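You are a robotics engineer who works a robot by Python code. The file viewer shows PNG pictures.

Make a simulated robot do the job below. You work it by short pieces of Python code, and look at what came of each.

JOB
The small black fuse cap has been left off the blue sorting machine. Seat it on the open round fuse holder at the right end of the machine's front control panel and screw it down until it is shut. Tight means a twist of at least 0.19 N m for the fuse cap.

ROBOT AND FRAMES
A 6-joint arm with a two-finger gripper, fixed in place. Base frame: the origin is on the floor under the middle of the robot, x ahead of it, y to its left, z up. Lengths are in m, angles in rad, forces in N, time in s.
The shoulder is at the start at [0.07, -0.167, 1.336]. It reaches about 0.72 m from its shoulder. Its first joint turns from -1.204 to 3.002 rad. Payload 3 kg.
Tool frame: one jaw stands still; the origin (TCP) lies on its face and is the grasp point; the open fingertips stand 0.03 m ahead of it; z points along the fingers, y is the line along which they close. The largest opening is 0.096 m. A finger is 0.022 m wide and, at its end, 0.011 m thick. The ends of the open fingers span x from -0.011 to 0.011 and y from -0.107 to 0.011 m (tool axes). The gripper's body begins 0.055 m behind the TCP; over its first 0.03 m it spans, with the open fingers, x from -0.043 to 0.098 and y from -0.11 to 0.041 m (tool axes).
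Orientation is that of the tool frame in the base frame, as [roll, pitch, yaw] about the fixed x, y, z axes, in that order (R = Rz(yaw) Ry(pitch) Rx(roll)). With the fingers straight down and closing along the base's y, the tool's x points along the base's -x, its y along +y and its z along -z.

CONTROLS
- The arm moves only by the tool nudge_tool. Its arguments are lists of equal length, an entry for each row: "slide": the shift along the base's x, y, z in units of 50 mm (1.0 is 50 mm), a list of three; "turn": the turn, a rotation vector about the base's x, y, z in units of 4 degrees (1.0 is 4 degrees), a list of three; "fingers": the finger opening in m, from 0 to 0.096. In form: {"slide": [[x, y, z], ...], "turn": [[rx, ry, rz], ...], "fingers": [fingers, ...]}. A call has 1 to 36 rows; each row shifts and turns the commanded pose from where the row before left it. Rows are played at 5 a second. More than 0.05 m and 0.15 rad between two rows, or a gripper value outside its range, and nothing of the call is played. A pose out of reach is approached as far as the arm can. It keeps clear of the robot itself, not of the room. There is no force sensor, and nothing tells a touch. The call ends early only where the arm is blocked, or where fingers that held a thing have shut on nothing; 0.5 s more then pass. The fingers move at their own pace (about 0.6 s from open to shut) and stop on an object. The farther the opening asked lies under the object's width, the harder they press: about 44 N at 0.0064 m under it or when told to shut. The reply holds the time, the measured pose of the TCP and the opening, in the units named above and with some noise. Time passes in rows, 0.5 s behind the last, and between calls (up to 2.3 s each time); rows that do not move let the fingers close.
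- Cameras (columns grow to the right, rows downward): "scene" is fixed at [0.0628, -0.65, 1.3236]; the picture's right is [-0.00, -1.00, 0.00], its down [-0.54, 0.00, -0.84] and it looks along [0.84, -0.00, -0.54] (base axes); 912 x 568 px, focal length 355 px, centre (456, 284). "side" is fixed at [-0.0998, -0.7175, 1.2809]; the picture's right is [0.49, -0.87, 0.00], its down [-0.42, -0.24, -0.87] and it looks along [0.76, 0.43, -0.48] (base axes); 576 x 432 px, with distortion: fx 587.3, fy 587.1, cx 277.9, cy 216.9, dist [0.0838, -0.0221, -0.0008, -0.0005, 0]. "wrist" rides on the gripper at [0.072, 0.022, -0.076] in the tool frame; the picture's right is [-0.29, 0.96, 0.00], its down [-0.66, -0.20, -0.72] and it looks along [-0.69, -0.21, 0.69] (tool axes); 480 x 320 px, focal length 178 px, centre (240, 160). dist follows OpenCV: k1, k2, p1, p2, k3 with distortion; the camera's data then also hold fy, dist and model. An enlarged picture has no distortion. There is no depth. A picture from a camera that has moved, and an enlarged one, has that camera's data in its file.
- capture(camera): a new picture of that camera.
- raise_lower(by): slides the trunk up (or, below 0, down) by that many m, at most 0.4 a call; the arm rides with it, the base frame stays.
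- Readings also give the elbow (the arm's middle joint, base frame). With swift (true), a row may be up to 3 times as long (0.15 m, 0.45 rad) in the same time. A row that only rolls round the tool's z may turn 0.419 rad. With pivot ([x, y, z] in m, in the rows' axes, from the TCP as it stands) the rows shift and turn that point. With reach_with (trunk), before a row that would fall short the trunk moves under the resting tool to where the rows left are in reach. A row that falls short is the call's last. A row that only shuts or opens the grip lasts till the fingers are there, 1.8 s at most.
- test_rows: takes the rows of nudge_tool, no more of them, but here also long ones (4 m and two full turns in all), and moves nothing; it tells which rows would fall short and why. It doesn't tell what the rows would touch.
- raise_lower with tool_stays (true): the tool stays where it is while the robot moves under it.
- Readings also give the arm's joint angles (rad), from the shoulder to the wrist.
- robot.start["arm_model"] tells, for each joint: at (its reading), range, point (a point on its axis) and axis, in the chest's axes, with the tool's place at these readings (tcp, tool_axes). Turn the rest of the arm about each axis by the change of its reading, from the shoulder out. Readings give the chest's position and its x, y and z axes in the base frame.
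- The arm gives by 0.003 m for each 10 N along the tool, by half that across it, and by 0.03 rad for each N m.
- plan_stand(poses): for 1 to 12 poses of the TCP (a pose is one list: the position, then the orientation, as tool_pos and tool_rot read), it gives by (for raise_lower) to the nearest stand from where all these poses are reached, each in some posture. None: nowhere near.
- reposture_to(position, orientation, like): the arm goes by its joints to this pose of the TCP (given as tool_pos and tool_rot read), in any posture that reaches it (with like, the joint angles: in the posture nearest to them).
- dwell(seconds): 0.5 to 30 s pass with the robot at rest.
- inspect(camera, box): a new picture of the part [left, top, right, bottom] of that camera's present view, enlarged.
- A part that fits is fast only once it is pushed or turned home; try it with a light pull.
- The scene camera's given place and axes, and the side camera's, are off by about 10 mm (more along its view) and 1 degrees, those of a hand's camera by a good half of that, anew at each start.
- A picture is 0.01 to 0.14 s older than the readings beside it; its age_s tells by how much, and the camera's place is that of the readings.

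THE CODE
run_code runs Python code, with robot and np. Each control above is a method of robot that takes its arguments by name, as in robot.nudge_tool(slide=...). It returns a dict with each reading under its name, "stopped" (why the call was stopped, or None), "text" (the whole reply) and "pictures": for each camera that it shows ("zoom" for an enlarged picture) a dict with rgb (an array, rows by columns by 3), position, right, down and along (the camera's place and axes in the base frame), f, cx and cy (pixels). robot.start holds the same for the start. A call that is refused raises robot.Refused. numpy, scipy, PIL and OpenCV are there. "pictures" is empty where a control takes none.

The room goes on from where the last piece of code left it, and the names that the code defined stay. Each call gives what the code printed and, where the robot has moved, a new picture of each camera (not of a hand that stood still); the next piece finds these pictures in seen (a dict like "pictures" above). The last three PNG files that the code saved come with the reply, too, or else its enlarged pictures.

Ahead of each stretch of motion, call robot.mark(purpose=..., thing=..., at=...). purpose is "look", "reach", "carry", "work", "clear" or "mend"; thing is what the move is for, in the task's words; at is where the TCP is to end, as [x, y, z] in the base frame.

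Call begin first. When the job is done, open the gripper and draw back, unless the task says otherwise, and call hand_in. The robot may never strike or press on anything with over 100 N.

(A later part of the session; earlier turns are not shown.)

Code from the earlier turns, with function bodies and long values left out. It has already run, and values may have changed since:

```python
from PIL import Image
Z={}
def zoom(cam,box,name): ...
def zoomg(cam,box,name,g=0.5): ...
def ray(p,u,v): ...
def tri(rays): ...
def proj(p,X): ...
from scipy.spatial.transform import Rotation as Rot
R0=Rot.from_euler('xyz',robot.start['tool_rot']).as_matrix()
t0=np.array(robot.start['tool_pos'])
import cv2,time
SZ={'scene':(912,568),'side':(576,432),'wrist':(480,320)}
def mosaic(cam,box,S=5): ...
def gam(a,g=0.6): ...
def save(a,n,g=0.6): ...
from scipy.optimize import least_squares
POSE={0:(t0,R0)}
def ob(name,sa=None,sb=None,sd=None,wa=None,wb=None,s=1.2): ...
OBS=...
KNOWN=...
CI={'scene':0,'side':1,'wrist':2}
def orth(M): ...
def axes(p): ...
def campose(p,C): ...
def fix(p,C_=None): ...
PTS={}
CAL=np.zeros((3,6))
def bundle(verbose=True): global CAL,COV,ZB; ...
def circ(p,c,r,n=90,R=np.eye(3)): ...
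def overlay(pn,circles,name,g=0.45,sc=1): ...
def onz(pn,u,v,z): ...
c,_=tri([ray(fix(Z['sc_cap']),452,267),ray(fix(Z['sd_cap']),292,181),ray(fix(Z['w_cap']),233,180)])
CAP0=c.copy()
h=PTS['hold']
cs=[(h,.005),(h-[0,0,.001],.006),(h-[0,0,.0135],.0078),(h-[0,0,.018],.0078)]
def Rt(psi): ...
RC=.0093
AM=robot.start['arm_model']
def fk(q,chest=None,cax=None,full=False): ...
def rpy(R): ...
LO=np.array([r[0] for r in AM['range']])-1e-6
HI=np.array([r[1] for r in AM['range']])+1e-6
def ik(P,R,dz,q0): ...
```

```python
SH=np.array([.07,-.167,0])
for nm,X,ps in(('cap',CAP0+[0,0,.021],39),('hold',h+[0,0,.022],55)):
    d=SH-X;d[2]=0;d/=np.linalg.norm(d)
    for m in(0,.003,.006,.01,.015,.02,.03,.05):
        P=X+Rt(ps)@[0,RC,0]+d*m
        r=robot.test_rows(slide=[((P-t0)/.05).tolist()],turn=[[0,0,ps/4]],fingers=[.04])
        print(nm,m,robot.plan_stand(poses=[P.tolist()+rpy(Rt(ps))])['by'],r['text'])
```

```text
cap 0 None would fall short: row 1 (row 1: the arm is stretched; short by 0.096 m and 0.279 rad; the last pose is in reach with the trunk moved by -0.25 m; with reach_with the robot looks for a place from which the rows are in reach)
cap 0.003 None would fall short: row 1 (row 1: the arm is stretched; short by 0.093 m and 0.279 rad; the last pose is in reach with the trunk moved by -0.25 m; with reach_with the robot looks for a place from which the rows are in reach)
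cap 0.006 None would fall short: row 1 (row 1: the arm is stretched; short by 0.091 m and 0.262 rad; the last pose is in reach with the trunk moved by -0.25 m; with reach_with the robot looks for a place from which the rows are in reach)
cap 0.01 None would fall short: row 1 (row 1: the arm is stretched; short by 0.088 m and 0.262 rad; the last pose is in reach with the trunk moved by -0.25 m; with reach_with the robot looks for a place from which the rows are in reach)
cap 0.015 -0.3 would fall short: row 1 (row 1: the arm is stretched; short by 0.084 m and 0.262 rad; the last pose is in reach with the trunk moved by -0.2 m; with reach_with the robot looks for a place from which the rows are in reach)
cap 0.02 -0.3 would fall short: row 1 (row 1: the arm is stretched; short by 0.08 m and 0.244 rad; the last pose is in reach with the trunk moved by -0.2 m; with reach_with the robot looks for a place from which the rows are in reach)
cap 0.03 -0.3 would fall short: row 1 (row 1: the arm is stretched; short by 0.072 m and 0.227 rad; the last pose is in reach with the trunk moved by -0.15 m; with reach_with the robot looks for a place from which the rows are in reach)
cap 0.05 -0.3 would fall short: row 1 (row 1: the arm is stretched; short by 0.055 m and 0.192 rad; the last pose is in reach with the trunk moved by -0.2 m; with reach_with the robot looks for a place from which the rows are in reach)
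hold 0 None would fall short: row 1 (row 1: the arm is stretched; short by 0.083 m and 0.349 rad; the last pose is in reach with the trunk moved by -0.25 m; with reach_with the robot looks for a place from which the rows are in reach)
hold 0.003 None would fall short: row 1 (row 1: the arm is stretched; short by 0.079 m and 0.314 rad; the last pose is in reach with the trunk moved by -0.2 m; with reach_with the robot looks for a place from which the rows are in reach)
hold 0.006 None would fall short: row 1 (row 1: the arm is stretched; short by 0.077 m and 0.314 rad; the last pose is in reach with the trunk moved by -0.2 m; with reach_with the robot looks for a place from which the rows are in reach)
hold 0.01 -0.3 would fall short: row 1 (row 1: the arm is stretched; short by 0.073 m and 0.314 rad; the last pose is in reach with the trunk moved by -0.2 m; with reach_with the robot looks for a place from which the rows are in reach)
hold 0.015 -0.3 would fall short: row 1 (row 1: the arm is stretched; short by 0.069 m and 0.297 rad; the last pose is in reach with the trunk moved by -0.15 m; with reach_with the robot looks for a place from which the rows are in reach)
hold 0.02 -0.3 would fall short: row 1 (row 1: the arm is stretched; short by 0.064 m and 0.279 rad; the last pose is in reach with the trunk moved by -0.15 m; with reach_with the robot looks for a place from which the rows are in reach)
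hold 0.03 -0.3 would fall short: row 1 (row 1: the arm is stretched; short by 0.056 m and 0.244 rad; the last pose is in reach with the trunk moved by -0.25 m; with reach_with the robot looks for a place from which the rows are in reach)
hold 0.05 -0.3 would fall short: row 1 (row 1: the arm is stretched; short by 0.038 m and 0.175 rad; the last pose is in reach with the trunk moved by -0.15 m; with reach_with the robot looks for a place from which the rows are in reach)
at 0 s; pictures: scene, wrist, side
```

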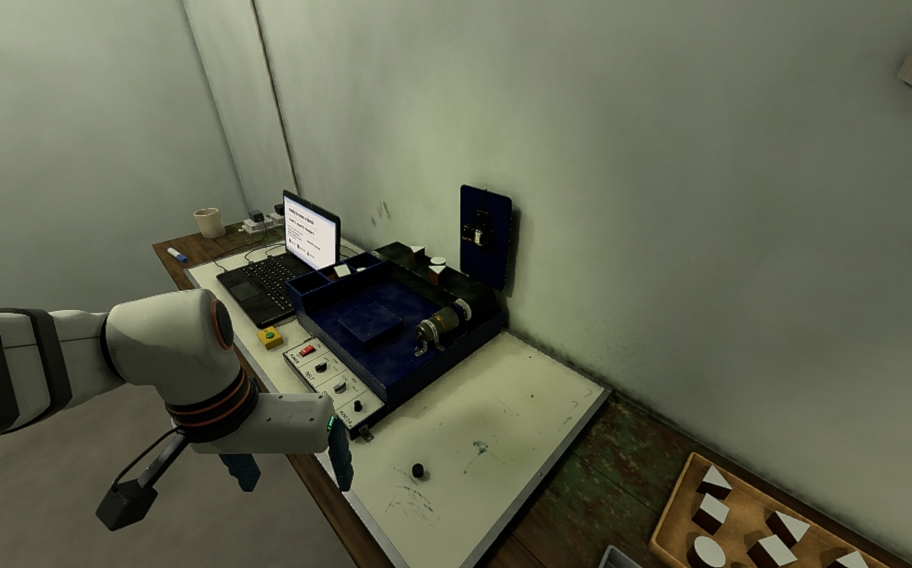

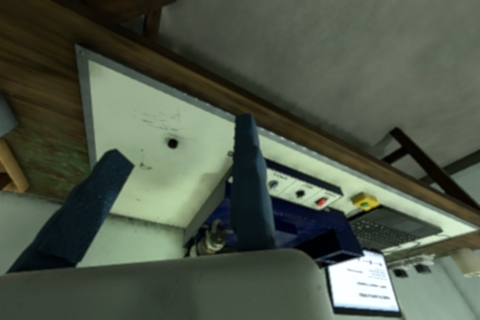

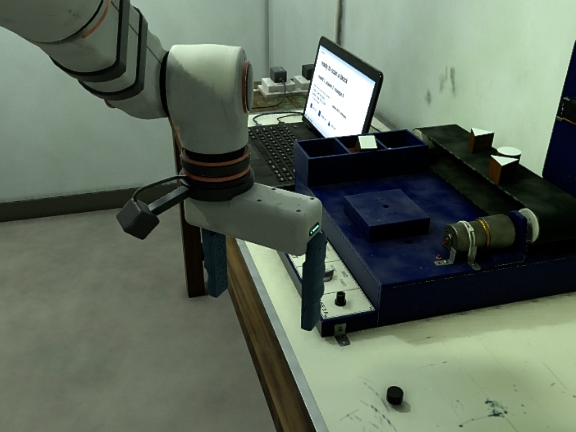

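```python
def Rl(psi,al): # lean about the closing axis: wrist goes toward tool +x
    return Rt(psi)@Rot.from_euler('y',-al,degrees=True).as_matrix()
print(Rl(0,8).round(3))
G=np.array([0,-RC,.021]) # cap top centre in tool frame
for dz in(-.1,-.15,-.2,-.22,-.25,-.28):
    q,e=ik(t0,R0,dz,np.array(AM['at']));print('stay',dz,q.round(2),round(e,4),fk(q,np.array(robot.start['chest position'])+[0,0,dz],full=True)[2][3].round(3))
for al in(8,10):
  for dz in(-.26,):
    for nm,X in(('cap',CAP0),('cap',CAP0+[0,0,.06]),('hold',h+[0,0,.002]),('hold',h+[0,0,.035])):
        q=np.array([.9,1,0,.7,.7,-1.3,-1.5])
        for ps in((5,) if nm=='cap' else (70,60,50,20,-15,-50,-80,-90,-100)):
            R=Rl(ps,al);q,e=ik(X-R@G,R,dz,q)
            print(al,dz,nm,X[2].round(3),ps,q.round(2),round(e,4),fk(q,np.array(robot.start['chest position'])+[0,0,dz],full=True)[2][3].round(3))
```

```text
[[-0.99   0.     0.139]
 [ 0.     1.     0.   ]
 [-0.139  0.    -0.99 ]]
stay -0.1 [-0.38  1.52  0.    1.92  1.39 -1.24  0.37] 0.0514 [ 0.091 -0.429  1.213]
stay -0.15 [-0.19  1.55  0.    1.92  1.49 -1.41  0.36] 0.0659 [ 0.096 -0.429  1.174]
stay -0.2 [ 0.02  1.58 -0.    1.92  1.59 -1.6   0.35] 0.0702 [ 0.098 -0.43   1.137]
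stay -0.22 [ 0.1   1.59  0.    1.92  1.63 -1.67  0.35] 0.069 [ 0.098 -0.429  1.123]
stay -0.25 [ 0.22  1.6  -0.    1.92  1.68 -1.78  0.36] 0.064 [ 0.096 -0.429  1.1  ]
stay -0.28 [ 0.34  1.62  0.    1.92  1.74 -1.88  0.37] 0.0555 [ 0.092 -0.429  1.077]
8 -0.26 cap 0.775 5 [ 0.65  0.93  0.    0.88  0.79 -1.62 -0.62] 0.0 [ 0.187 -0.378  0.967]
8 -0.26 cap 0.835 5 [ 0.72  0.99 -0.    0.98  0.81 -1.78 -0.58] 0.0 [ 0.186 -0.386  0.985]
8 -0.26 hold 0.808 70 [ 1.29  0.56  0.    0.29  0.29 -1.64 -1.75] 0.0006 [ 0.292 -0.306  1.04 ]
8 -0.26 hold 0.808 60 [ 1.43  0.55  0.    0.03  0.21 -1.5  -1.61] 0.001 [ 0.296 -0.305  1.073]
8 -0.26 hold 0.808 50 [ 1.43  0.55  0.    0.03  0.21 -1.47 -1.44] 0.0061 [ 0.296 -0.304  1.072]
8 -0.26 hold 0.808 20 [ 1.43  0.53  0.    0.03  0.18 -1.4  -0.9 ] 0.0188 [ 0.299 -0.3    1.071]
8 -0.26 hold 0.808 -15 [ 1.42  0.5   0.    0.03  0.11 -1.34 -0.24] 0.0251 [ 0.303 -0.292  1.068]
8 -0.26 hold 0.808 -50 [ 1.41  0.46  0.    0.03  0.01 -1.34  0.42] 0.0199 [ 0.307 -0.283  1.066]
8 -0.26 hold 0.808 -80 [ 1.41  0.44  0.    0.03 -0.05 -1.38  0.97] 0.0079 [ 0.309 -0.279  1.065]
8 -0.26 hold 0.808 -90 [ 1.41  0.44  0.    0.03 -0.06 -1.4   1.15] 0.0029 [ 0.31  -0.278  1.065]
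8 -0.26 hold 0.808 -100 [ 1.31  0.44  0.    0.21 -0.03 -1.52  1.32] 0.0004 [ 0.307 -0.278  1.042]
8 -0.26 hold 0.841 70 [ 1.26  0.57 -0.    0.46  0.31 -1.78 -1.71] 0.0 [ 0.289 -0.309  1.034]
8 -0.26 hold 0.841 60 [ 1.15  0.59  0.    0.64  0.38 -1.84 -1.49] 0.0 [ 0.281 -0.313  1.012]
8 -0.26 hold 0.841 50 [ 1.08  0.6  -0.    0.75  0.42 -1.86 -1.28] 0.0 [ 0.275 -0.315  0.998]
8 -0.26 hold 0.841 20 [ 0.97  0.6   0.    0.94  0.45 -1.87 -0.69] 0.0 [ 0.264 -0.316  0.976]
8 -0.26 hold 0.841 -15 [ 0.94  0.57 -0.    0.99  0.37 -1.85 -0.06] 0.0 [ 0.265 -0.309  0.967]
8 -0.26 hold 0.841 -50 [ 1.    0.51 -0.    0.89  0.21 -1.82  0.51] 0.0 [ 0.278 -0.296  0.976]
8 -0.26 hold 0.841 -80 [ 1.12  0.47 -0.    0.68  0.08 -1.77  0.99] 0.0 [ 0.294 -0.286  0.999]
8 -0.26 hold 0.841 -90 [ 1.19  0.46  0.    0.57  0.04 -1.73  1.15] 0.0 [ 0.299 -0.283  1.013]
8 -0.26 hold 0.841 -100 [ 1.28  0.45 -0.    0.39 -0.01 -1.67  1.31] 0.0 [ 0.305 -0.281  1.035]
10 -0.26 cap 0.775 5 [ 0.57  0.97  0.    0.95  0.88 -1.59 -0.59] 0.0 [ 0.174 -0.384  0.966]
10 -0.26 cap 0.835 5 [ 0.64  1.04  0.    1.04  0.91 -1.74 -0.54] 0.0 [ 0.172 -0.393  0.985]
10 -0.26 hold 0.808 70 [ 1.28  0.57 -0.    0.3   0.33 -1.66 -1.76] 0.0027 [ 0.29  -0.31   1.039]
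10 -0.26 hold 0.808 60 [ 1.43  0.57 -0.    0.04  0.25 -1.5  -1.63] 0.0 [ 0.294 -0.308  1.073]
10 -0.26 hold 0.808 50 [ 1.43  0.56  0.    0.03  0.25 -1.47 -1.45] 0.0062 [ 0.294 -0.307  1.073]
10 -0.26 hold 0.808 20 [ 1.43  0.54  0.    0.03  0.21 -1.38 -0.91] 0.0225 [ 0.297 -0.303  1.071]
10 -0.26 hold 0.808 -15 [ 1.42  0.5  -0.    0.03  0.12 -1.31 -0.25] 0.0317 [ 0.303 -0.293  1.068]
10 -0.26 hold 0.808 -50 [ 1.41  0.45 -0.    0.03 -0.   -1.3   0.43] 0.0266 [ 0.308 -0.282  1.065]
10 -0.26 hold 0.808 -80 [ 1.4   0.43 -0.    0.03 -0.08 -1.36  0.99] 0.0124 [ 0.311 -0.276  1.063]
10 -0.26 hold 0.808 -90 [ 1.4   0.43 -0.    0.03 -0.09 -1.38  1.17] 0.0064 [ 0.311 -0.275  1.063]
10 -0.26 hold 0.808 -100 [ 1.4   0.42 -0.    0.03 -0.1  -1.41  1.34] 0.0001 [ 0.311 -0.275  1.063]
10 -0.26 hold 0.841 70 [ 1.36  0.58 -0.    0.29  0.29 -1.72 -1.75] 0.0003 [ 0.291 -0.31   1.056]
10 -0.26 hold 0.841 60 [ 1.51  0.57  0.    0.03  0.21 -1.56 -1.62] 0.0025 [ 0.293 -0.309  1.09 ]
10 -0.26 hold 0.841 50 [ 1.51  0.57 -0.    0.03  0.21 -1.53 -1.44] 0.0089 [ 0.293 -0.308  1.09 ]
10 -0.26 hold 0.841 20 [ 1.5   0.55  0.    0.03  0.17 -1.44 -0.91] 0.0253 [ 0.296 -0.303  1.088]
10 -0.26 hold 0.841 -15 [ 1.49  0.5   0.    0.03  0.08 -1.37 -0.25] 0.0345 [ 0.302 -0.294  1.085]
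10 -0.26 hold 0.841 -50 [ 1.48  0.46 -0.    0.03 -0.03 -1.37  0.42] 0.0294 [ 0.308 -0.283  1.082]
10 -0.26 hold 0.841 -80 [ 1.48  0.43 -0.    0.03 -0.1  -1.42  0.98] 0.0151 [ 0.31  -0.277  1.08 ]
10 -0.26 hold 0.841 -90 [ 1.47  0.43  0.    0.03 -0.12 -1.45  1.16] 0.0091 [ 0.311 -0.276  1.08 ]
10 -0.26 hold 0.841 -100 [ 1.47  0.43  0.    0.03 -0.13 -1.48  1.33] 0.0027 [ 0.311 -0.276  1.08 ]
at 0 s; pictures: none, as the robot has not moved
```

```python
ACT=[0,1,3,4,5,6]
def ik(P,R,dz,q0,it=200):
    ch=np.array(robot.start['chest position'])+[0,0,dz];q=np.array(q0,float)
    def f(q):
        p,r=fk(q,ch);return np.r_[p-P,.5*Rot.from_matrix(r@R.T).as_rotvec()]
    for k in range(it):
        e=f(q)
        if np.linalg.norm(e)<1e-5:break
        J=np.array([(f(q+1e-5*np.eye(7)[i])-e)/1e-5 for i in ACT]).T
        d=-J.T@np.linalg.solve(J@J.T+(1e-5+e@e)*np.eye(6),e)
        q[ACT]+=d*min(1,.1/np.abs(d).max())
    return q,np.linalg.norm(f(q))
def elb(q,dz):return fk(q,np.array(robot.start['chest position'])+[0,0,dz],full=True)[2][3].round(3)
q=AM['at']
for dz in(-.1,-.15,-.2,-.22,-.25,-.28):
    q,e=ik(t0,R0,dz,q);print('stay',dz,q.round(2),round(e,4),elb(q,dz))
for al in(10,13):
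  for dz in(-.26,):
    for nm,X in(('cap',CAP0),('cap',CAP0+[0,0,.06]),('hold',h+[0,0,.002]),('hold',h+[0,0,.035])):
        for ps in((5,) if nm=='cap' else (60,50,20,-15,-80,-90,-100)):
            R=Rl(ps,al);q,e=ik(X-R@G,R,dz,[.9,.7,0,1,.4,-1.7,-np.radians(ps)])
            print(al,dz,nm,X[2].round(3),ps,q.round(2),round(e,4),elb(q,dz))
```

```text
stay -0.1 [-0.38  1.52  0.    1.92  1.4  -1.26  0.37] 0.0493 [ 0.092 -0.429  1.214]
stay -0.15 [-0.19  1.55  0.    1.92  1.5  -1.44  0.36] 0.0628 [ 0.097 -0.429  1.175]
stay -0.2 [ 0.02  1.58  0.    1.92  1.6  -1.63  0.35] 0.0668 [ 0.098 -0.43   1.138]
stay -0.22 [ 0.1   1.59  0.    1.92  1.64 -1.7   0.36] 0.0657 [ 0.098 -0.429  1.124]
stay -0.25 [ 0.22  1.61  0.    1.92  1.69 -1.8   0.36] 0.0611 [ 0.096 -0.429  1.101]
stay -0.28 [ 0.33  1.62  0.    1.92  1.75 -1.9   0.37] 0.0531 [ 0.092 -0.429  1.077]
10 -0.26 cap 0.775 5 [ 0.57  0.97  0.    0.95  0.88 -1.59 -0.59] 0.0 [ 0.174 -0.384  0.966]
10 -0.26 cap 0.835 5 [ 0.64  1.04  0.    1.04  0.91 -1.74 -0.54] 0.0 [ 0.172 -0.393  0.985]
10 -0.26 hold 0.808 60 [ 1.12  0.59  0.    0.56  0.43 -1.74 -1.52] 0.0 [ 0.279 -0.314  1.006]
10 -0.26 hold 0.808 50 [ 1.02  0.61  0.    0.73  0.49 -1.77 -1.29] 0.0 [ 0.269 -0.317  0.986]
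10 -0.26 hold 0.808 20 [ 0.86  0.62  0.    0.97  0.53 -1.78 -0.67] 0.0 [ 0.251 -0.32   0.958]
10 -0.26 hold 0.808 -15 [ 0.82  0.58  0.    1.05  0.41 -1.76 -0.03] 0.0 [ 0.251 -0.311  0.947]
10 -0.26 hold 0.808 -80 [ 1.03  0.46  0.    0.71  0.08 -1.69  1.02] 0.0 [ 0.287 -0.283  0.978]
10 -0.26 hold 0.808 -90 [ 1.1   0.44  0.    0.58  0.03 -1.66  1.18] 0.0 [ 0.295 -0.28   0.993]
10 -0.26 hold 0.808 -100 [ 1.22  0.43  0.    0.38 -0.02 -1.59  1.34] 0.0 [ 0.304 -0.277  1.019]
10 -0.26 hold 0.841 60 [ 1.15  0.6   0.    0.63  0.42 -1.83 -1.5 ] 0.0 [ 0.28  -0.316  1.014]
10 -0.26 hold 0.841 50 [ 1.07  0.62  0.    0.77  0.48 -1.86 -1.27] 0.0 [ 0.271 -0.319  0.997]
10 -0.26 hold 0.841 20 [ 0.92  0.63  0.    1.01  0.52 -1.86 -0.66] 0.0 [ 0.256 -0.322  0.97 ]
10 -0.26 hold 0.841 -15 [ 0.88  0.59  0.    1.08  0.41 -1.84 -0.03] 0.0 [ 0.257 -0.313  0.959]
10 -0.26 hold 0.841 -80 [ 1.08  0.46  0.    0.75  0.07 -1.78  1.01] 0.0 [ 0.291 -0.285  0.989]
10 -0.26 hold 0.841 -90 [ 1.14  0.45  0.    0.63  0.02 -1.75  1.17] 0.0 [ 0.297 -0.281  1.003]
10 -0.26 hold 0.841 -100 [ 1.23  0.44  0.    0.47 -0.03 -1.69  1.33] 0.0 [ 0.304 -0.278  1.023]
13 -0.26 cap 0.775 5 [ 0.45  1.03  0.    1.03  1.01 -1.52 -0.54] 0.0 [ 0.154 -0.393  0.967]
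13 -0.26 cap 0.835 5 [ 0.51  1.12  0.    1.13  1.07 -1.65 -0.48] 0.0 [ 0.151 -0.403  0.989]
13 -0.26 hold 0.808 60 [ 1.14  0.61  0.    0.52  0.47 -1.72 -1.54] 0.0 [ 0.278 -0.318  1.012]
13 -0.26 hold 0.808 50 [ 1.    0.64  0.    0.75  0.56 -1.77 -1.29] 0.0 [ 0.263 -0.323  0.984]
13 -0.26 hold 0.808 20 [ 0.8   0.66  0.    1.06  0.62 -1.75 -0.64] 0.0 [ 0.238 -0.328  0.951]
13 -0.26 hold 0.808 -15 [ 0.75  0.61  0.    1.16  0.47 -1.73  0.01] 0.0 [ 0.237 -0.317  0.936]
13 -0.26 hold 0.808 -80 [ 0.97  0.45  0.    0.8   0.05 -1.7   1.04] 0.0 [ 0.282 -0.28   0.966]
13 -0.26 hold 0.808 -90 [ 1.05  0.43  0.    0.67 -0.   -1.67  1.2 ] 0.0 [ 0.291 -0.276  0.98 ]
13 -0.26 hold 0.808 -100 [ 1.15  0.42  0.    0.48 -0.06 -1.62  1.36] 0.0 [ 0.301 -0.273  1.003]
13 -0.26 hold 0.841 60 [ 1.17  0.62  0.    0.6   0.48 -1.82 -1.51] 0.0 [ 0.277 -0.32   1.017]
13 -0.26 hold 0.841 50 [ 1.05  0.65  0.    0.8   0.56 -1.85 -1.27] 0.0 [ 0.266 -0.325  0.994]
13 -0.26 hold 0.841 20 [ 0.86  0.67  0.    1.09  0.62 -1.84 -0.62] 0.0 [ 0.244 -0.331  0.962]
13 -0.26 hold 0.841 -15 [ 0.81  0.62  0.    1.19  0.47 -1.82  0.01] 0.0 [ 0.244 -0.32   0.948]
13 -0.26 hold 0.841 -80 [ 1.03  0.45  0.    0.83  0.04 -1.78  1.03] 0.0 [ 0.287 -0.282  0.977]
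13 -0.26 hold 0.841 -90 [ 1.09  0.44  0.    0.71 -0.01 -1.76  1.18] 0.0 [ 0.295 -0.278  0.991]
13 -0.26 hold 0.841 -100 [ 1.18  0.42  0.    0.55 -0.07 -1.71  1.34] 0.0 [ 0.303 -0.275  1.011]
at 0 s; pictures: none, as the robot has not moved
```

```python
AL=10
CMD=[t0.copy(),np.diag([-1.,1,-1])]
def rows(poses,fing,start=None):
    P,R=start or CMD;s=[];tu=[]
    for p,r in poses:
        s.append(((p-P)/.05).tolist());tu.append((Rot.from_matrix(r@R.T).as_rotvec(degrees=True)/4).tolist());P,R=p,r
    return dict(slide=s,turn=tu,fingers=[float(f) for f in (fing if hasattr(fing,'__len__') else [fing]*len(s))])
def ease(n):
    u=np.arange(1,n+1)/n;return u*u*(3-2*u)
def line(P,R,n,start=None):
    P0,Ra=start or CMD;w=Rot.from_matrix(R@Ra.T).as_rotvec()
    return [(P0+(np.array(P)-P0)*s,Rot.from_rotvec(w*s).as_matrix()@Ra) for s in ease(n)]
LOG=[];K=0
def note(r):
    global K,last
    K+=1;last=r
    t=np.array(r['tool_pos']);R=Rot.from_euler('xyz',r['tool_rot']).as_matrix();POSE[K]=(t,R)
    LOG.append((K,CMD[0].copy(),CMD[1].copy(),{k:v for k,v in r.items() if k!='pictures'}))
    print('K',K,'stopped',r['stopped']);print(r['text'].replace('\n',' | '))
    p,rr=fk(r['joint angles'],r['chest position'],r['chest axes'])
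    print('meas-cmd mm',((t-CMD[0])*1e3).round(2),'mrad',(Rot.from_matrix(R@CMD[1].T).as_rotvec()*1e3).round(1),' meas-fk',((t-p)*1e3).round(2),(Rot.from_matrix(R@rr.T).as_rotvec()*1e3).round(1))
def go(poses,fing):
    r=robot.nudge_tool(**rows(poses,fing));CMD[0],CMD[1]=poses[-1][0].copy(),poses[-1][1].copy();note(r);return r
P1=np.array([.396,-.548,.95]);R1=Rl(8,AL)
path=line(P1,R1,8);q=AM['at']
for p,r in path:
    q,e=ik(p,r,0,q);print(q.round(2),round(e,4))
for dz in(-.05,-.1,-.17,-.2,-.26):
    q,e=ik(P1,R1,dz,q);print('stay',dz,q.round(2),round(e,4),elb(q,dz))
print(robot.test_rows(**rows(path,.04))['text'])
```

```text
[-0.54  1.3   0.    1.86  1.15 -1.12  0.31] 0.0
[-0.43  1.2   0.    1.78  1.12 -1.2   0.19] 0.0
[-0.28  1.11  0.    1.66  1.08 -1.27  0.04] 0.0
[-0.12  1.01  0.    1.5   1.04 -1.33 -0.14] 0.0
[ 0.06  0.94  0.    1.31  0.98 -1.36 -0.31] 0.0
[ 0.24  0.87  0.    1.1   0.91 -1.37 -0.49] 0.0
[ 0.41  0.83  0.    0.9   0.85 -1.36 -0.63] 0.0
[ 0.48  0.81  0.    0.8   0.81 -1.34 -0.69] 0.0
stay -0.05 [ 0.37  0.93  0.    1.05  0.94 -1.46 -0.55] 0.0 [ 0.153 -0.378  1.15 ]
stay -0.1 [ 0.34  1.05  0.    1.2   1.05 -1.55 -0.46] 0.0 [ 0.14  -0.394  1.121]
stay -0.17 [ 0.41  1.16  0.    1.29  1.14 -1.69 -0.39] 0.0 [ 0.138 -0.408  1.08 ]
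stay -0.2 [ 0.49  1.17  0.    1.3   1.12 -1.78 -0.39] 0.0 [ 0.144 -0.409  1.058]
stay -0.26 [ 0.78  1.09  0.    1.24  0.96 -2.01 -0.45] 0.0 [ 0.175 -0.4    1.01 ]
every row is in reach
at 0 s; pictures: scene, wrist, side
```

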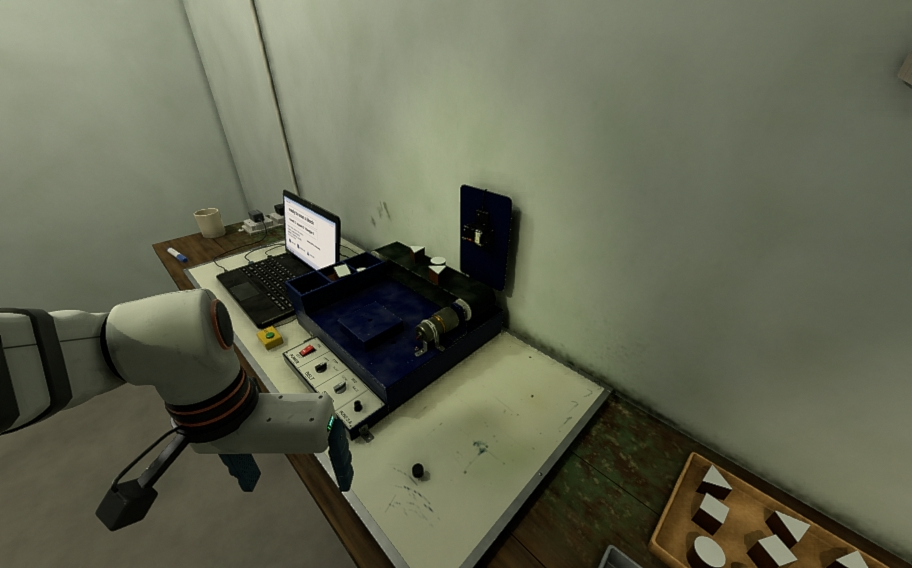

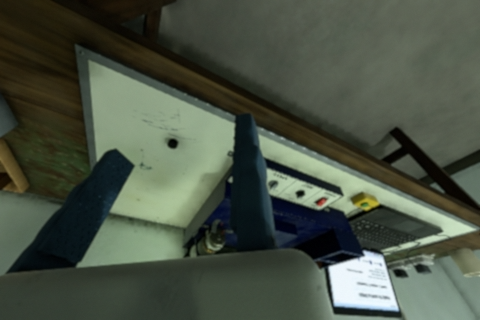

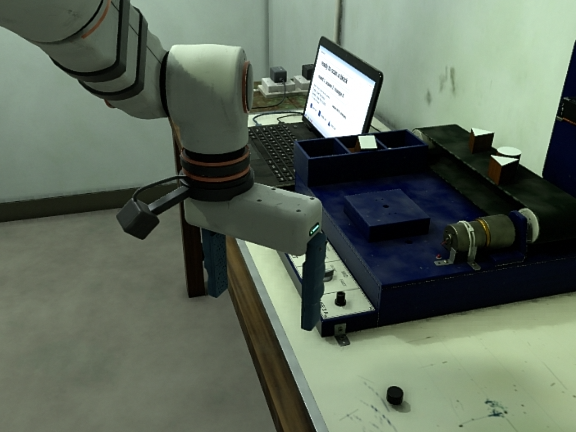

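```python
robot.mark(purpose='reach',thing='fuse cap',at=P1.tolist())
r=go(path,np.linspace(.088,.036,8))
print({k:{a:b for a,b in v.items() if a!='rgb'} for k,v in r['pictures'].items()})
```

```text
K 1 stopped None
time: 2.7 | tool_pos: [0.3956, -0.5466, 0.9518] | tool_rot: [-3.139, 0.174, -3.002] | gripper_width: 0.0364 | joint angles: [0.428, 0.827, 0.0, 0.881, 0.836, -1.358, -0.642] | elbow: [0.1691, -0.3605, 1.1863] | joints allow a turn about the tool's z of: [3.665, -2.269] | trunk travel left (down, up): [-0.913, 0.027] | chest position: [0.0008, -0.0039, 1.3356] | chest axes: [[1.0, 0.0, -0.0002], [0.0, 1.0, 0.0029], [0.0002, -0.0029, 1.0]]
meas-cmd mm [-0.4  1.4  1.8] mrad [-2.6  0.2 -0.5]  meas-fk [ 0.27 -2.26 -1.4 ] [ 1.1 -1.9  0.5]
{}
at 3 s; pictures: scene, wrist, side
```

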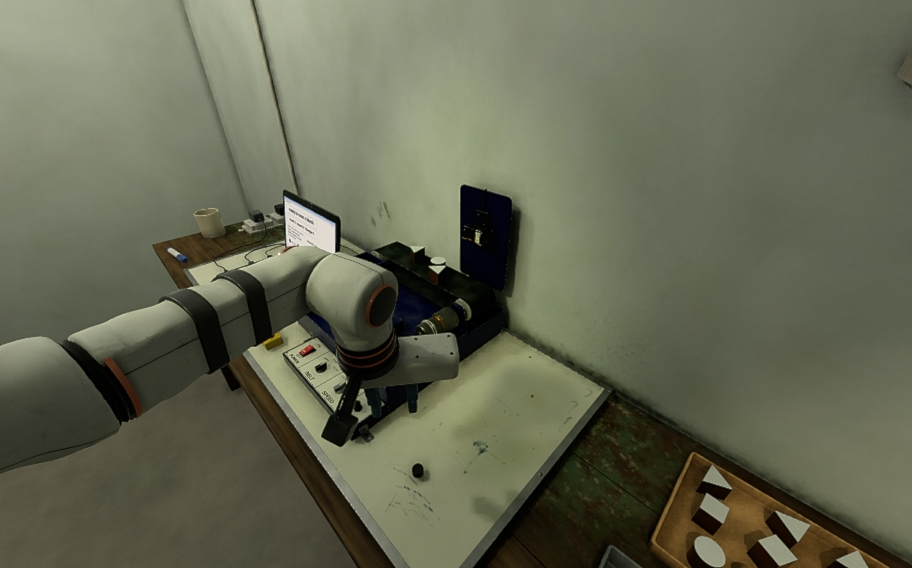

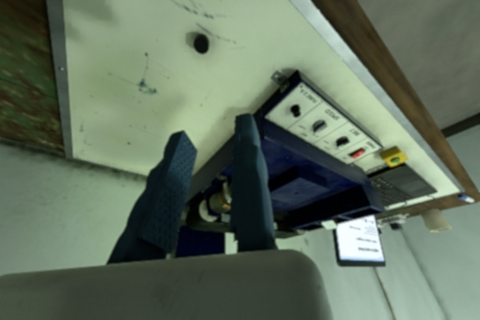

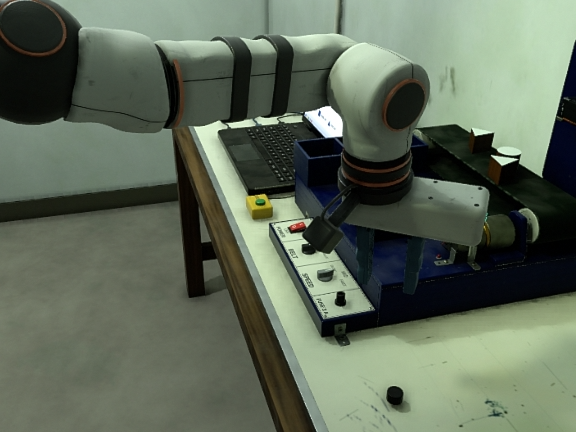

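```python
def camnow(cam):
    p=robot.capture(camera=cam)['pictures'][cam];p['cam']=cam;p['k']=K;return p
def world(n,k=None):
    if n[0]=='T': t,R=POSE[K if k is None else k];return t+R@PTS[n]
    return PTS[n]
def zat(cam,X,name,mag=6,p0=None):
    p0=p0 or camnow(cam);W,H=SZ[cam];u,v=proj(fix(p0),X)
    if cam=='side':
        a=np.array([u-p0['cx'],v-p0['cy']])/p0['f'];r2=a@a;u,v=a*(1+.0838*r2-.0221*r2*r2)*p0['f']+[p0['cx'],p0['cy']]
    if not(0<u<W and 0<v<H):return None
    w,hh=int(W/mag),int(H/mag);l=int(np.clip(u-w/2,0,W-w));t=int(np.clip(v-hh/2,0,H-hh))
    p=robot.inspect(camera=cam,box=[l,t,l+w,t+hh])['pictures']['zoom'];p['cam']=cam;p['k']=K;Z[name]=p;return p
PEND={}
def sheet(items,name='m',hw=30,sc=4,cols=6):
    tiles=[];cams={}
    for cam,n in items:
        if cam not in cams:cams[cam]=camnow(cam)
        pn='%s_%s_%d'%(cam,n,K);p=zat(cam,world(n),pn,p0=cams[cam])
        if p is None: print('out',cam,n);continue
        u,v=proj(fix(p),world(n));PEND[(cam,n)]=(pn,u,v,len(tiles)%cols*2*hw*sc+hw*sc,len(tiles)//cols*2*hw*sc+hw*sc,sc)
        M=np.array([[sc,0,hw*sc-.5-sc*(u-.5)],[0,sc,hw*sc-.5-sc*(v-.5)]])
        im=cv2.warpAffine(gam(p['rgb'],.7),M,(2*hw*sc,2*hw*sc),flags=cv2.INTER_CUBIC);c=hw*sc
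        cv2.circle(im,(c,c),1,(255,0,0),-1)
        cv2.putText(im,cam[:2]+' '+n,(3,14),0,.5,(255,0,255),1);im[0]=0;im[:,0]=0;tiles.append(im)
    while len(tiles)%cols:tiles.append(np.zeros_like(tiles[0]))
    Image.fromarray(np.vstack([np.hstack(tiles[i:i+cols]) for i in range(0,len(tiles),cols)])).save(name+'.png')
def pick(cam,n,x,y,s=1.):
    pn,u,v,cx,cy,sc=PEND[(cam,n)];OBS.append((n,pn,u+(x-cx)/sc,v+(y-cy)/sc,s))
WP={0:Z['W0']}
def wrel():
    p=camnow('wrist');WP[K]=p
    for k in sorted(WP)[-2:]:
        p=WP[k];t,R=POSE[k];print(k,((R.T@(p['position']-t))*1e3).round(2),(Rot.from_matrix(R.T@axes(p)).as_rotvec()*1e3).round(1))
wrel()
sheet([('wrist',n) for n in 'bA bB bC bD bE bF bG bH fs kh pRF pRB pLF pLB hold lTL lTR led'.split()]+[(c,n) for c in('scene','side') for n in 'Ts0 Ts1 Ts2 Ts3 Tf+ Tf-'.split()])
```

```text
0 [ 73.53  20.7  -78.46] [-556.2 -747.1 1751.3]
1 [ 73.09  21.87 -76.16] [-556.9 -749.2 1753. ]
at 3 s; pictures: m.png
```

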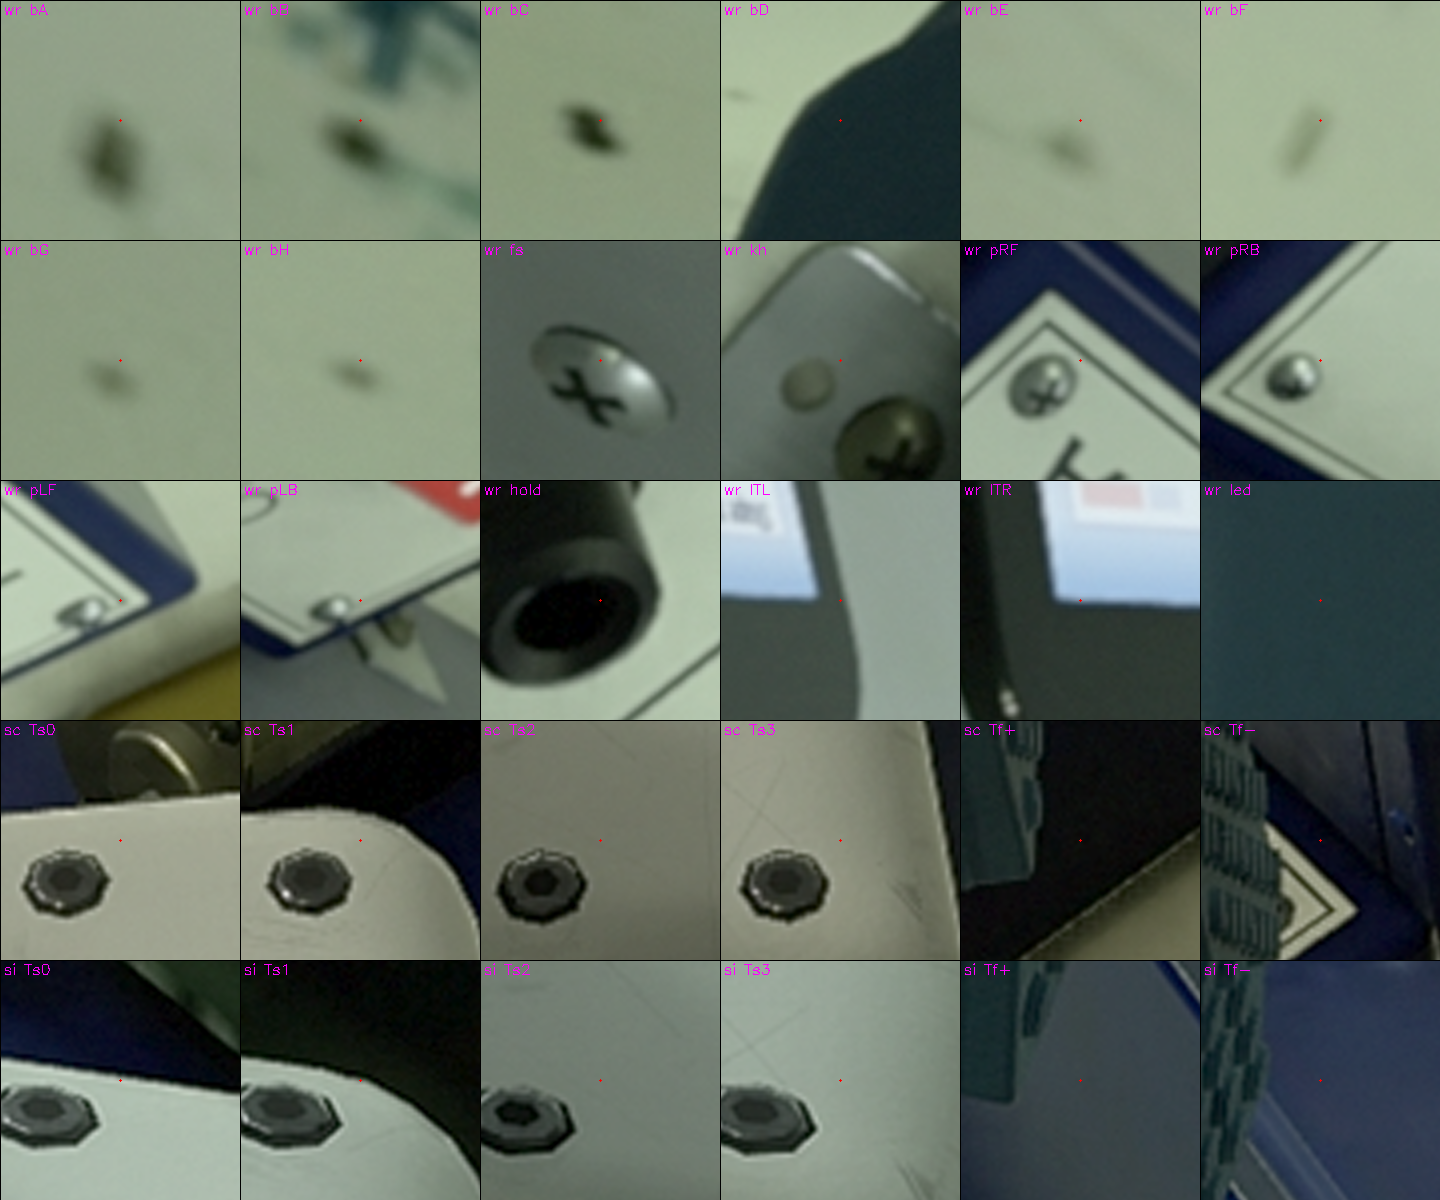

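```python
for n,x,y,s in [('bA',110,161,1),('bB',355,145,1),('bC',592,131,.7),('bE',1069,151,1),('bF',1305,143,1),('bG',111,382,1),('bH',354,376,1),('fs',594,392,2.5),('kh',808,384,.7),('pRF',1043,389,1.2),('pRB',1293,380,1.2),('pLF',84,614,1.2),('pLB',333,612,1.2),('hold',573,620,1.5),('lTL',818,598,.7),('lTR',1056,600,.7)]: pick('wrist',n,x,y,s)
for n,x,y in [('Ts0',66,880),('Ts1',310,880),('Ts2',542,884),('Ts3',785,884)]: pick('scene',n,x,y,.7)
for n,x,y in [('Ts0',44,1113),('Ts1',286,1113),('Ts2',518,1118),('Ts3',760,1118)]: pick('side',n,x,y,1)
pick('scene','Tf+',1033,879,2);pick('side','Tf+',1014,1104,3)
MNT0=(R0.T@(Z['W0']['position']-t0),R0.T@axes(Z['W0']))
READ=dict(POSE)
def campose(p,C,PO=None):
    c=C[CI[p['cam']]]
    if p['cam']=='wrist':
        t,R=(PO or POSE)[p['k']];o=t+R@MNT0[0];A=R@MNT0[1]
    else:
        if 'A' not in p:p['A']=axes(p)
        o,A=np.array(p['position']),p['A']
    return o+A@c[:3],A@Rot.from_rotvec(c[3:]).as_matrix()
def bundle(verbose=True,sp=.0008,sr=.0015):
    global CAL,COV,ZB
    for k in POSE: READ.setdefault(k,POSE[k])
    names=sorted({o[0] for o in OBS})
    for n in names:
        if n not in PTS:
            rs=[]
            for o in OBS:
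                if o[0]==n:
                    a,d=ray(fix(Z[o[1]]),o[2],o[3])
                    if n[0]=='T': t,R=POSE[Z[o[1]]['k']];a,d=R.T@(a-t),R.T@d
                    rs.append((a,d))
            PTS[n]=tri(rs)[0]
    ix={n:i for i,n in enumerate(names)};ks=sorted({Z[o[1]]['k'] for o in OBS});N=20+6*len(ks)
    keys={(Z[o[1]]['cam'],Z[o[1]]['k']):Z[o[1]] for o in OBS}
    def po(x): return {k:(READ[k][0]+d[:3],Rot.from_rotvec(d[3:]).as_matrix()@READ[k][1]) for k,d in zip(ks,x[20:N].reshape(-1,6))}
    def res(x):
        C=x[:18].reshape(3,6);zb,zp=x[18:20];P=x[N:].reshape(-1,3);r=[];PO=po(x)
        cp={k:campose(p,C,PO) for k,p in keys.items()}
        for n,pn,u,v,s in OBS:
            X=P[ix[n]];p=Z[pn]
            if n[0]=='T': t,R=PO[p['k']];X=t+R@X
            o,A=cp[(p['cam'],p['k'])];d=A.T@(X-o)
            r+=[(p['cx']+p['f']*d[0]/d[2]-u)/s,(p['cy']+p['f']*d[1]/d[2]-v)/s]
        for n in names:
            if n in KNOWN: r+=list((P[ix[n]]-KNOWN[n][0])/KNOWN[n][1])
            if n[0]=='b': r.append((P[ix[n]][2]-zb)/1e-4)
            if n[0]=='p': r.append((P[ix[n]][2]-zp)/3e-4)
        r+=list((C/np.array([[.008,.008,.015,.015,.015,.015]]*2+[[.004,.004,.007,.009,.009,.009]])).ravel())
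        r+=list((x[20:N].reshape(-1,6)/np.array([sp]*3+[sr]*3)).ravel())
        return np.array(r)
    x0=np.r_[CAL.ravel(),ZB,0.789,np.concatenate([np.r_[POSE[k][0]-READ[k][0],Rot.from_matrix(POSE[k][1]@READ[k][1].T).as_rotvec()] for k in ks]),np.concatenate([PTS[n] for n in names])]
    s=least_squares(res,x0,loss='soft_l1',x_scale=0.01,max_nfev=40)
    CAL=s.x[:18].reshape(3,6);COV=np.linalg.inv(s.jac.T@s.jac);sd=np.sqrt(np.diag(COV));ZB=s.x[18];POSE.update(po(s.x))
    for n in names: PTS[n]=s.x[N+3*ix[n]:N+3+3*ix[n]]
    print('cost',s.cost,len(s.fun)-len(x0));print(CAL.round(4));print('zb,zp',s.x[18:20],sd[18:20])
    for k,d in zip(ks,s.x[20:N].reshape(-1,6)):
        e=''
        if k in WP: t,R=POSE[k];e=((R.T@(WP[k]['position']-t))*1e3).round(2),(Rot.from_matrix(R.T@axes(WP[k])@MNT0[1].T).as_rotvec()*1e3).round(1)
        print('pose',k,(d*1e3).round(2),e)
    for i,o in enumerate(OBS):
        e=s.fun[2*i:2*i+2]
        if np.linalg.norm(e)>1.8: print('res',o[:2],e.round(1))
    for n in names:
        if (verbose and n[0] in 'T') or n in('hold','cap'): print(n,PTS[n].round(4),sd[N+3*ix[n]:N+3+3*ix[n]].round(4))
bundle()
zat('wrist',PTS['cap'],'wcap1');zat('wrist',PTS['hold'],'wh1')
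c=PTS['cap'];h=PTS['hold']
overlay('wcap1',[(c,.0093),(c-[0,0,.0105],.0093)],'a',sc=2)
overlay('wh1',[(h,.0046),(h-[0,0,.001],.006),(h-[0,0,.0165],.0078)],'b',sc=2)
```

```text
cost 17.119424423302068 157
[[-0.0044 -0.0097  0.0131  0.0106  0.0011 -0.0012]
 [-0.003  -0.002  -0.0015  0.0024  0.0029  0.0015]
 [ 0.0028 -0.0036  0.0075  0.0033 -0.0104 -0.0017]]
zb,zp [0.760404   0.78883255] [0.00160421 0.0018982 ]
pose 0 [ 0.25 -0.72  0.64 -0.66  0.33  0.36] (array([ 73.81,  21.4 , -77.81]), array([-0.7, -0.3,  0.4]))
pose 1 [-0.31  0.58 -0.77  0.64 -0.15 -0.32] (array([ 72.72,  21.26, -76.88]), array([ 0.7, -1.3,  1.8]))
Tf+ [0.0108 0.0002 0.0299] [0.0007 0.0004 0.0004]
Tf- [-0.0104  0.0003  0.03  ] [0.0007 0.0005 0.0005]
Tm+ [ 0.0104 -0.0965  0.0302] [0.0007 0.0006 0.0004]
Tm- [-0.0107 -0.0961  0.0299] [0.0008 0.0005 0.0005]
Ts0 [-0.0131 -0.0539 -0.0971] [0.0009 0.0006 0.001 ]
Ts1 [-0.0132 -0.0928 -0.097 ] [0.001  0.0007 0.001 ]
Ts2 [ 0.0128 -0.054  -0.0971] [0.0009 0.0006 0.001 ]
Ts3 [ 0.0127 -0.0929 -0.097 ] [0.001  0.0007 0.001 ]
cap [ 0.4037 -0.5863  0.7741] [0.0012 0.0011 0.0016]
hold [ 0.5085 -0.4695  0.8047] [0.0025 0.0015 0.0025]
at 3 s; pictures: a.png, b.png
```

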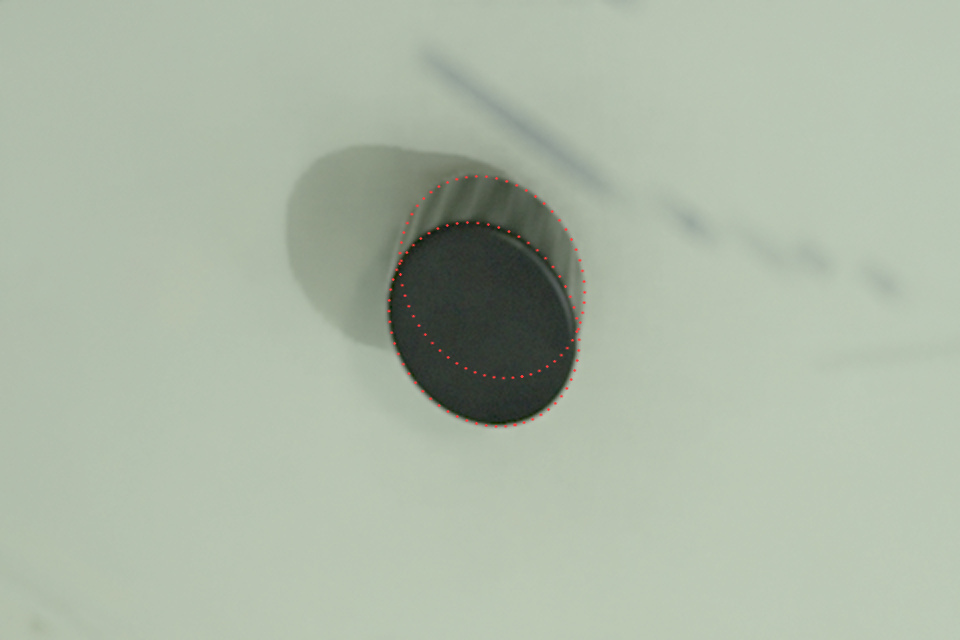

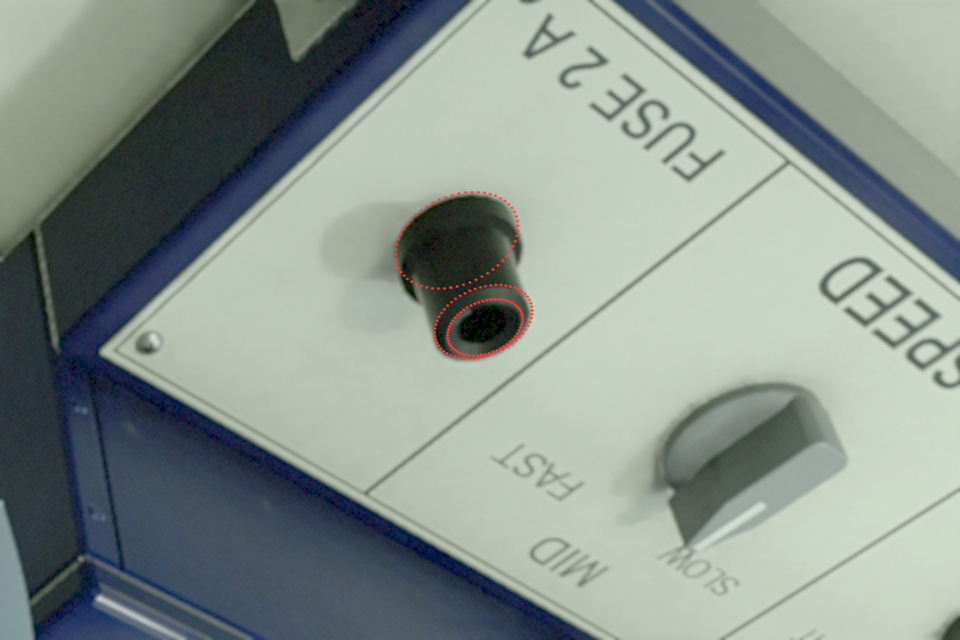

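```python
robot.mark(purpose='reach',thing='fuse cap',at=[.396,-.548,.86])
r=robot.raise_lower(by=-.18,tool_stays=True);note(r)
if r['stopped'] is None and abs(r['tool_pos'][2]-.95)<.01 and r['chest position'][2]<1.17:
    r=robot.raise_lower(by=-.09);CMD[0]=CMD[0]-[0,0,.09];note(r)
    wrel()
    sheet([('wrist',n) for n in 'bA bB bC bI bE bF bG bH fs kh pRF pRB pLF pLB hold led'.split()]+[(c,n) for c in('scene','side') for n in 'Ts0 Ts1 Ts2 Ts3 Tf+ Tf-'.split()])
```

```text
K 2 stopped None
time: 5.9 | tool_pos: [0.3949, -0.5471, 0.9543] | tool_rot: [-3.139, 0.174, -3.002] | gripper_width: 0.0364 | joint angles: [0.41, 1.189, 0.0, 1.332, 1.166, -1.717, -0.36] | elbow: [0.1361, -0.4111, 1.0772] | trunk travel left (down, up): [-0.733, 0.207] | chest position: [0.0009, -0.0044, 1.1561] | chest axes: [[1.0, 0.0, -0.0005], [0.0, 1.0, 0.0031], [0.0005, -0.0031, 1.0]]
meas-cmd mm [-1.1  0.9  4.3] mrad [-2.6  0.2 -0.5]  meas-fk [-1.23 -1.88 -0.82] [ 1.9  0.9 -1.2]
K 3 stopped None
time: 7.5 | tool_pos: [0.3943, -0.5475, 0.8631] | tool_rot: [-3.139, 0.174, -3.002] | gripper_width: 0.0364 | joint angles: [0.408, 1.189, 0.0, 1.332, 1.166, -1.716, -0.36] | elbow: [0.1361, -0.412, 0.9871] | trunk travel left (down, up): [-0.643, 0.297] | chest position: [-0.0006, -0.0028, 1.0664] | chest axes: [[1.0, 0.0, -0.0003], [0.0, 1.0, 0.0028], [0.0003, -0.0028, 1.0]]
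meas-cmd mm [-1.7  0.5  3.1] mrad [-2.6  0.2 -0.5]  meas-fk [-0.15 -3.78 -1.95] [ 2.4  0.  -1.2]
1 [ 72.72  21.26 -76.88] [-556.4 -749.3 1752.4]
3 [ 70.73  22.38 -77.47] [-555.7 -749.1 1753.6]
at 8 s; pictures: scene, wrist, side, m.png
```

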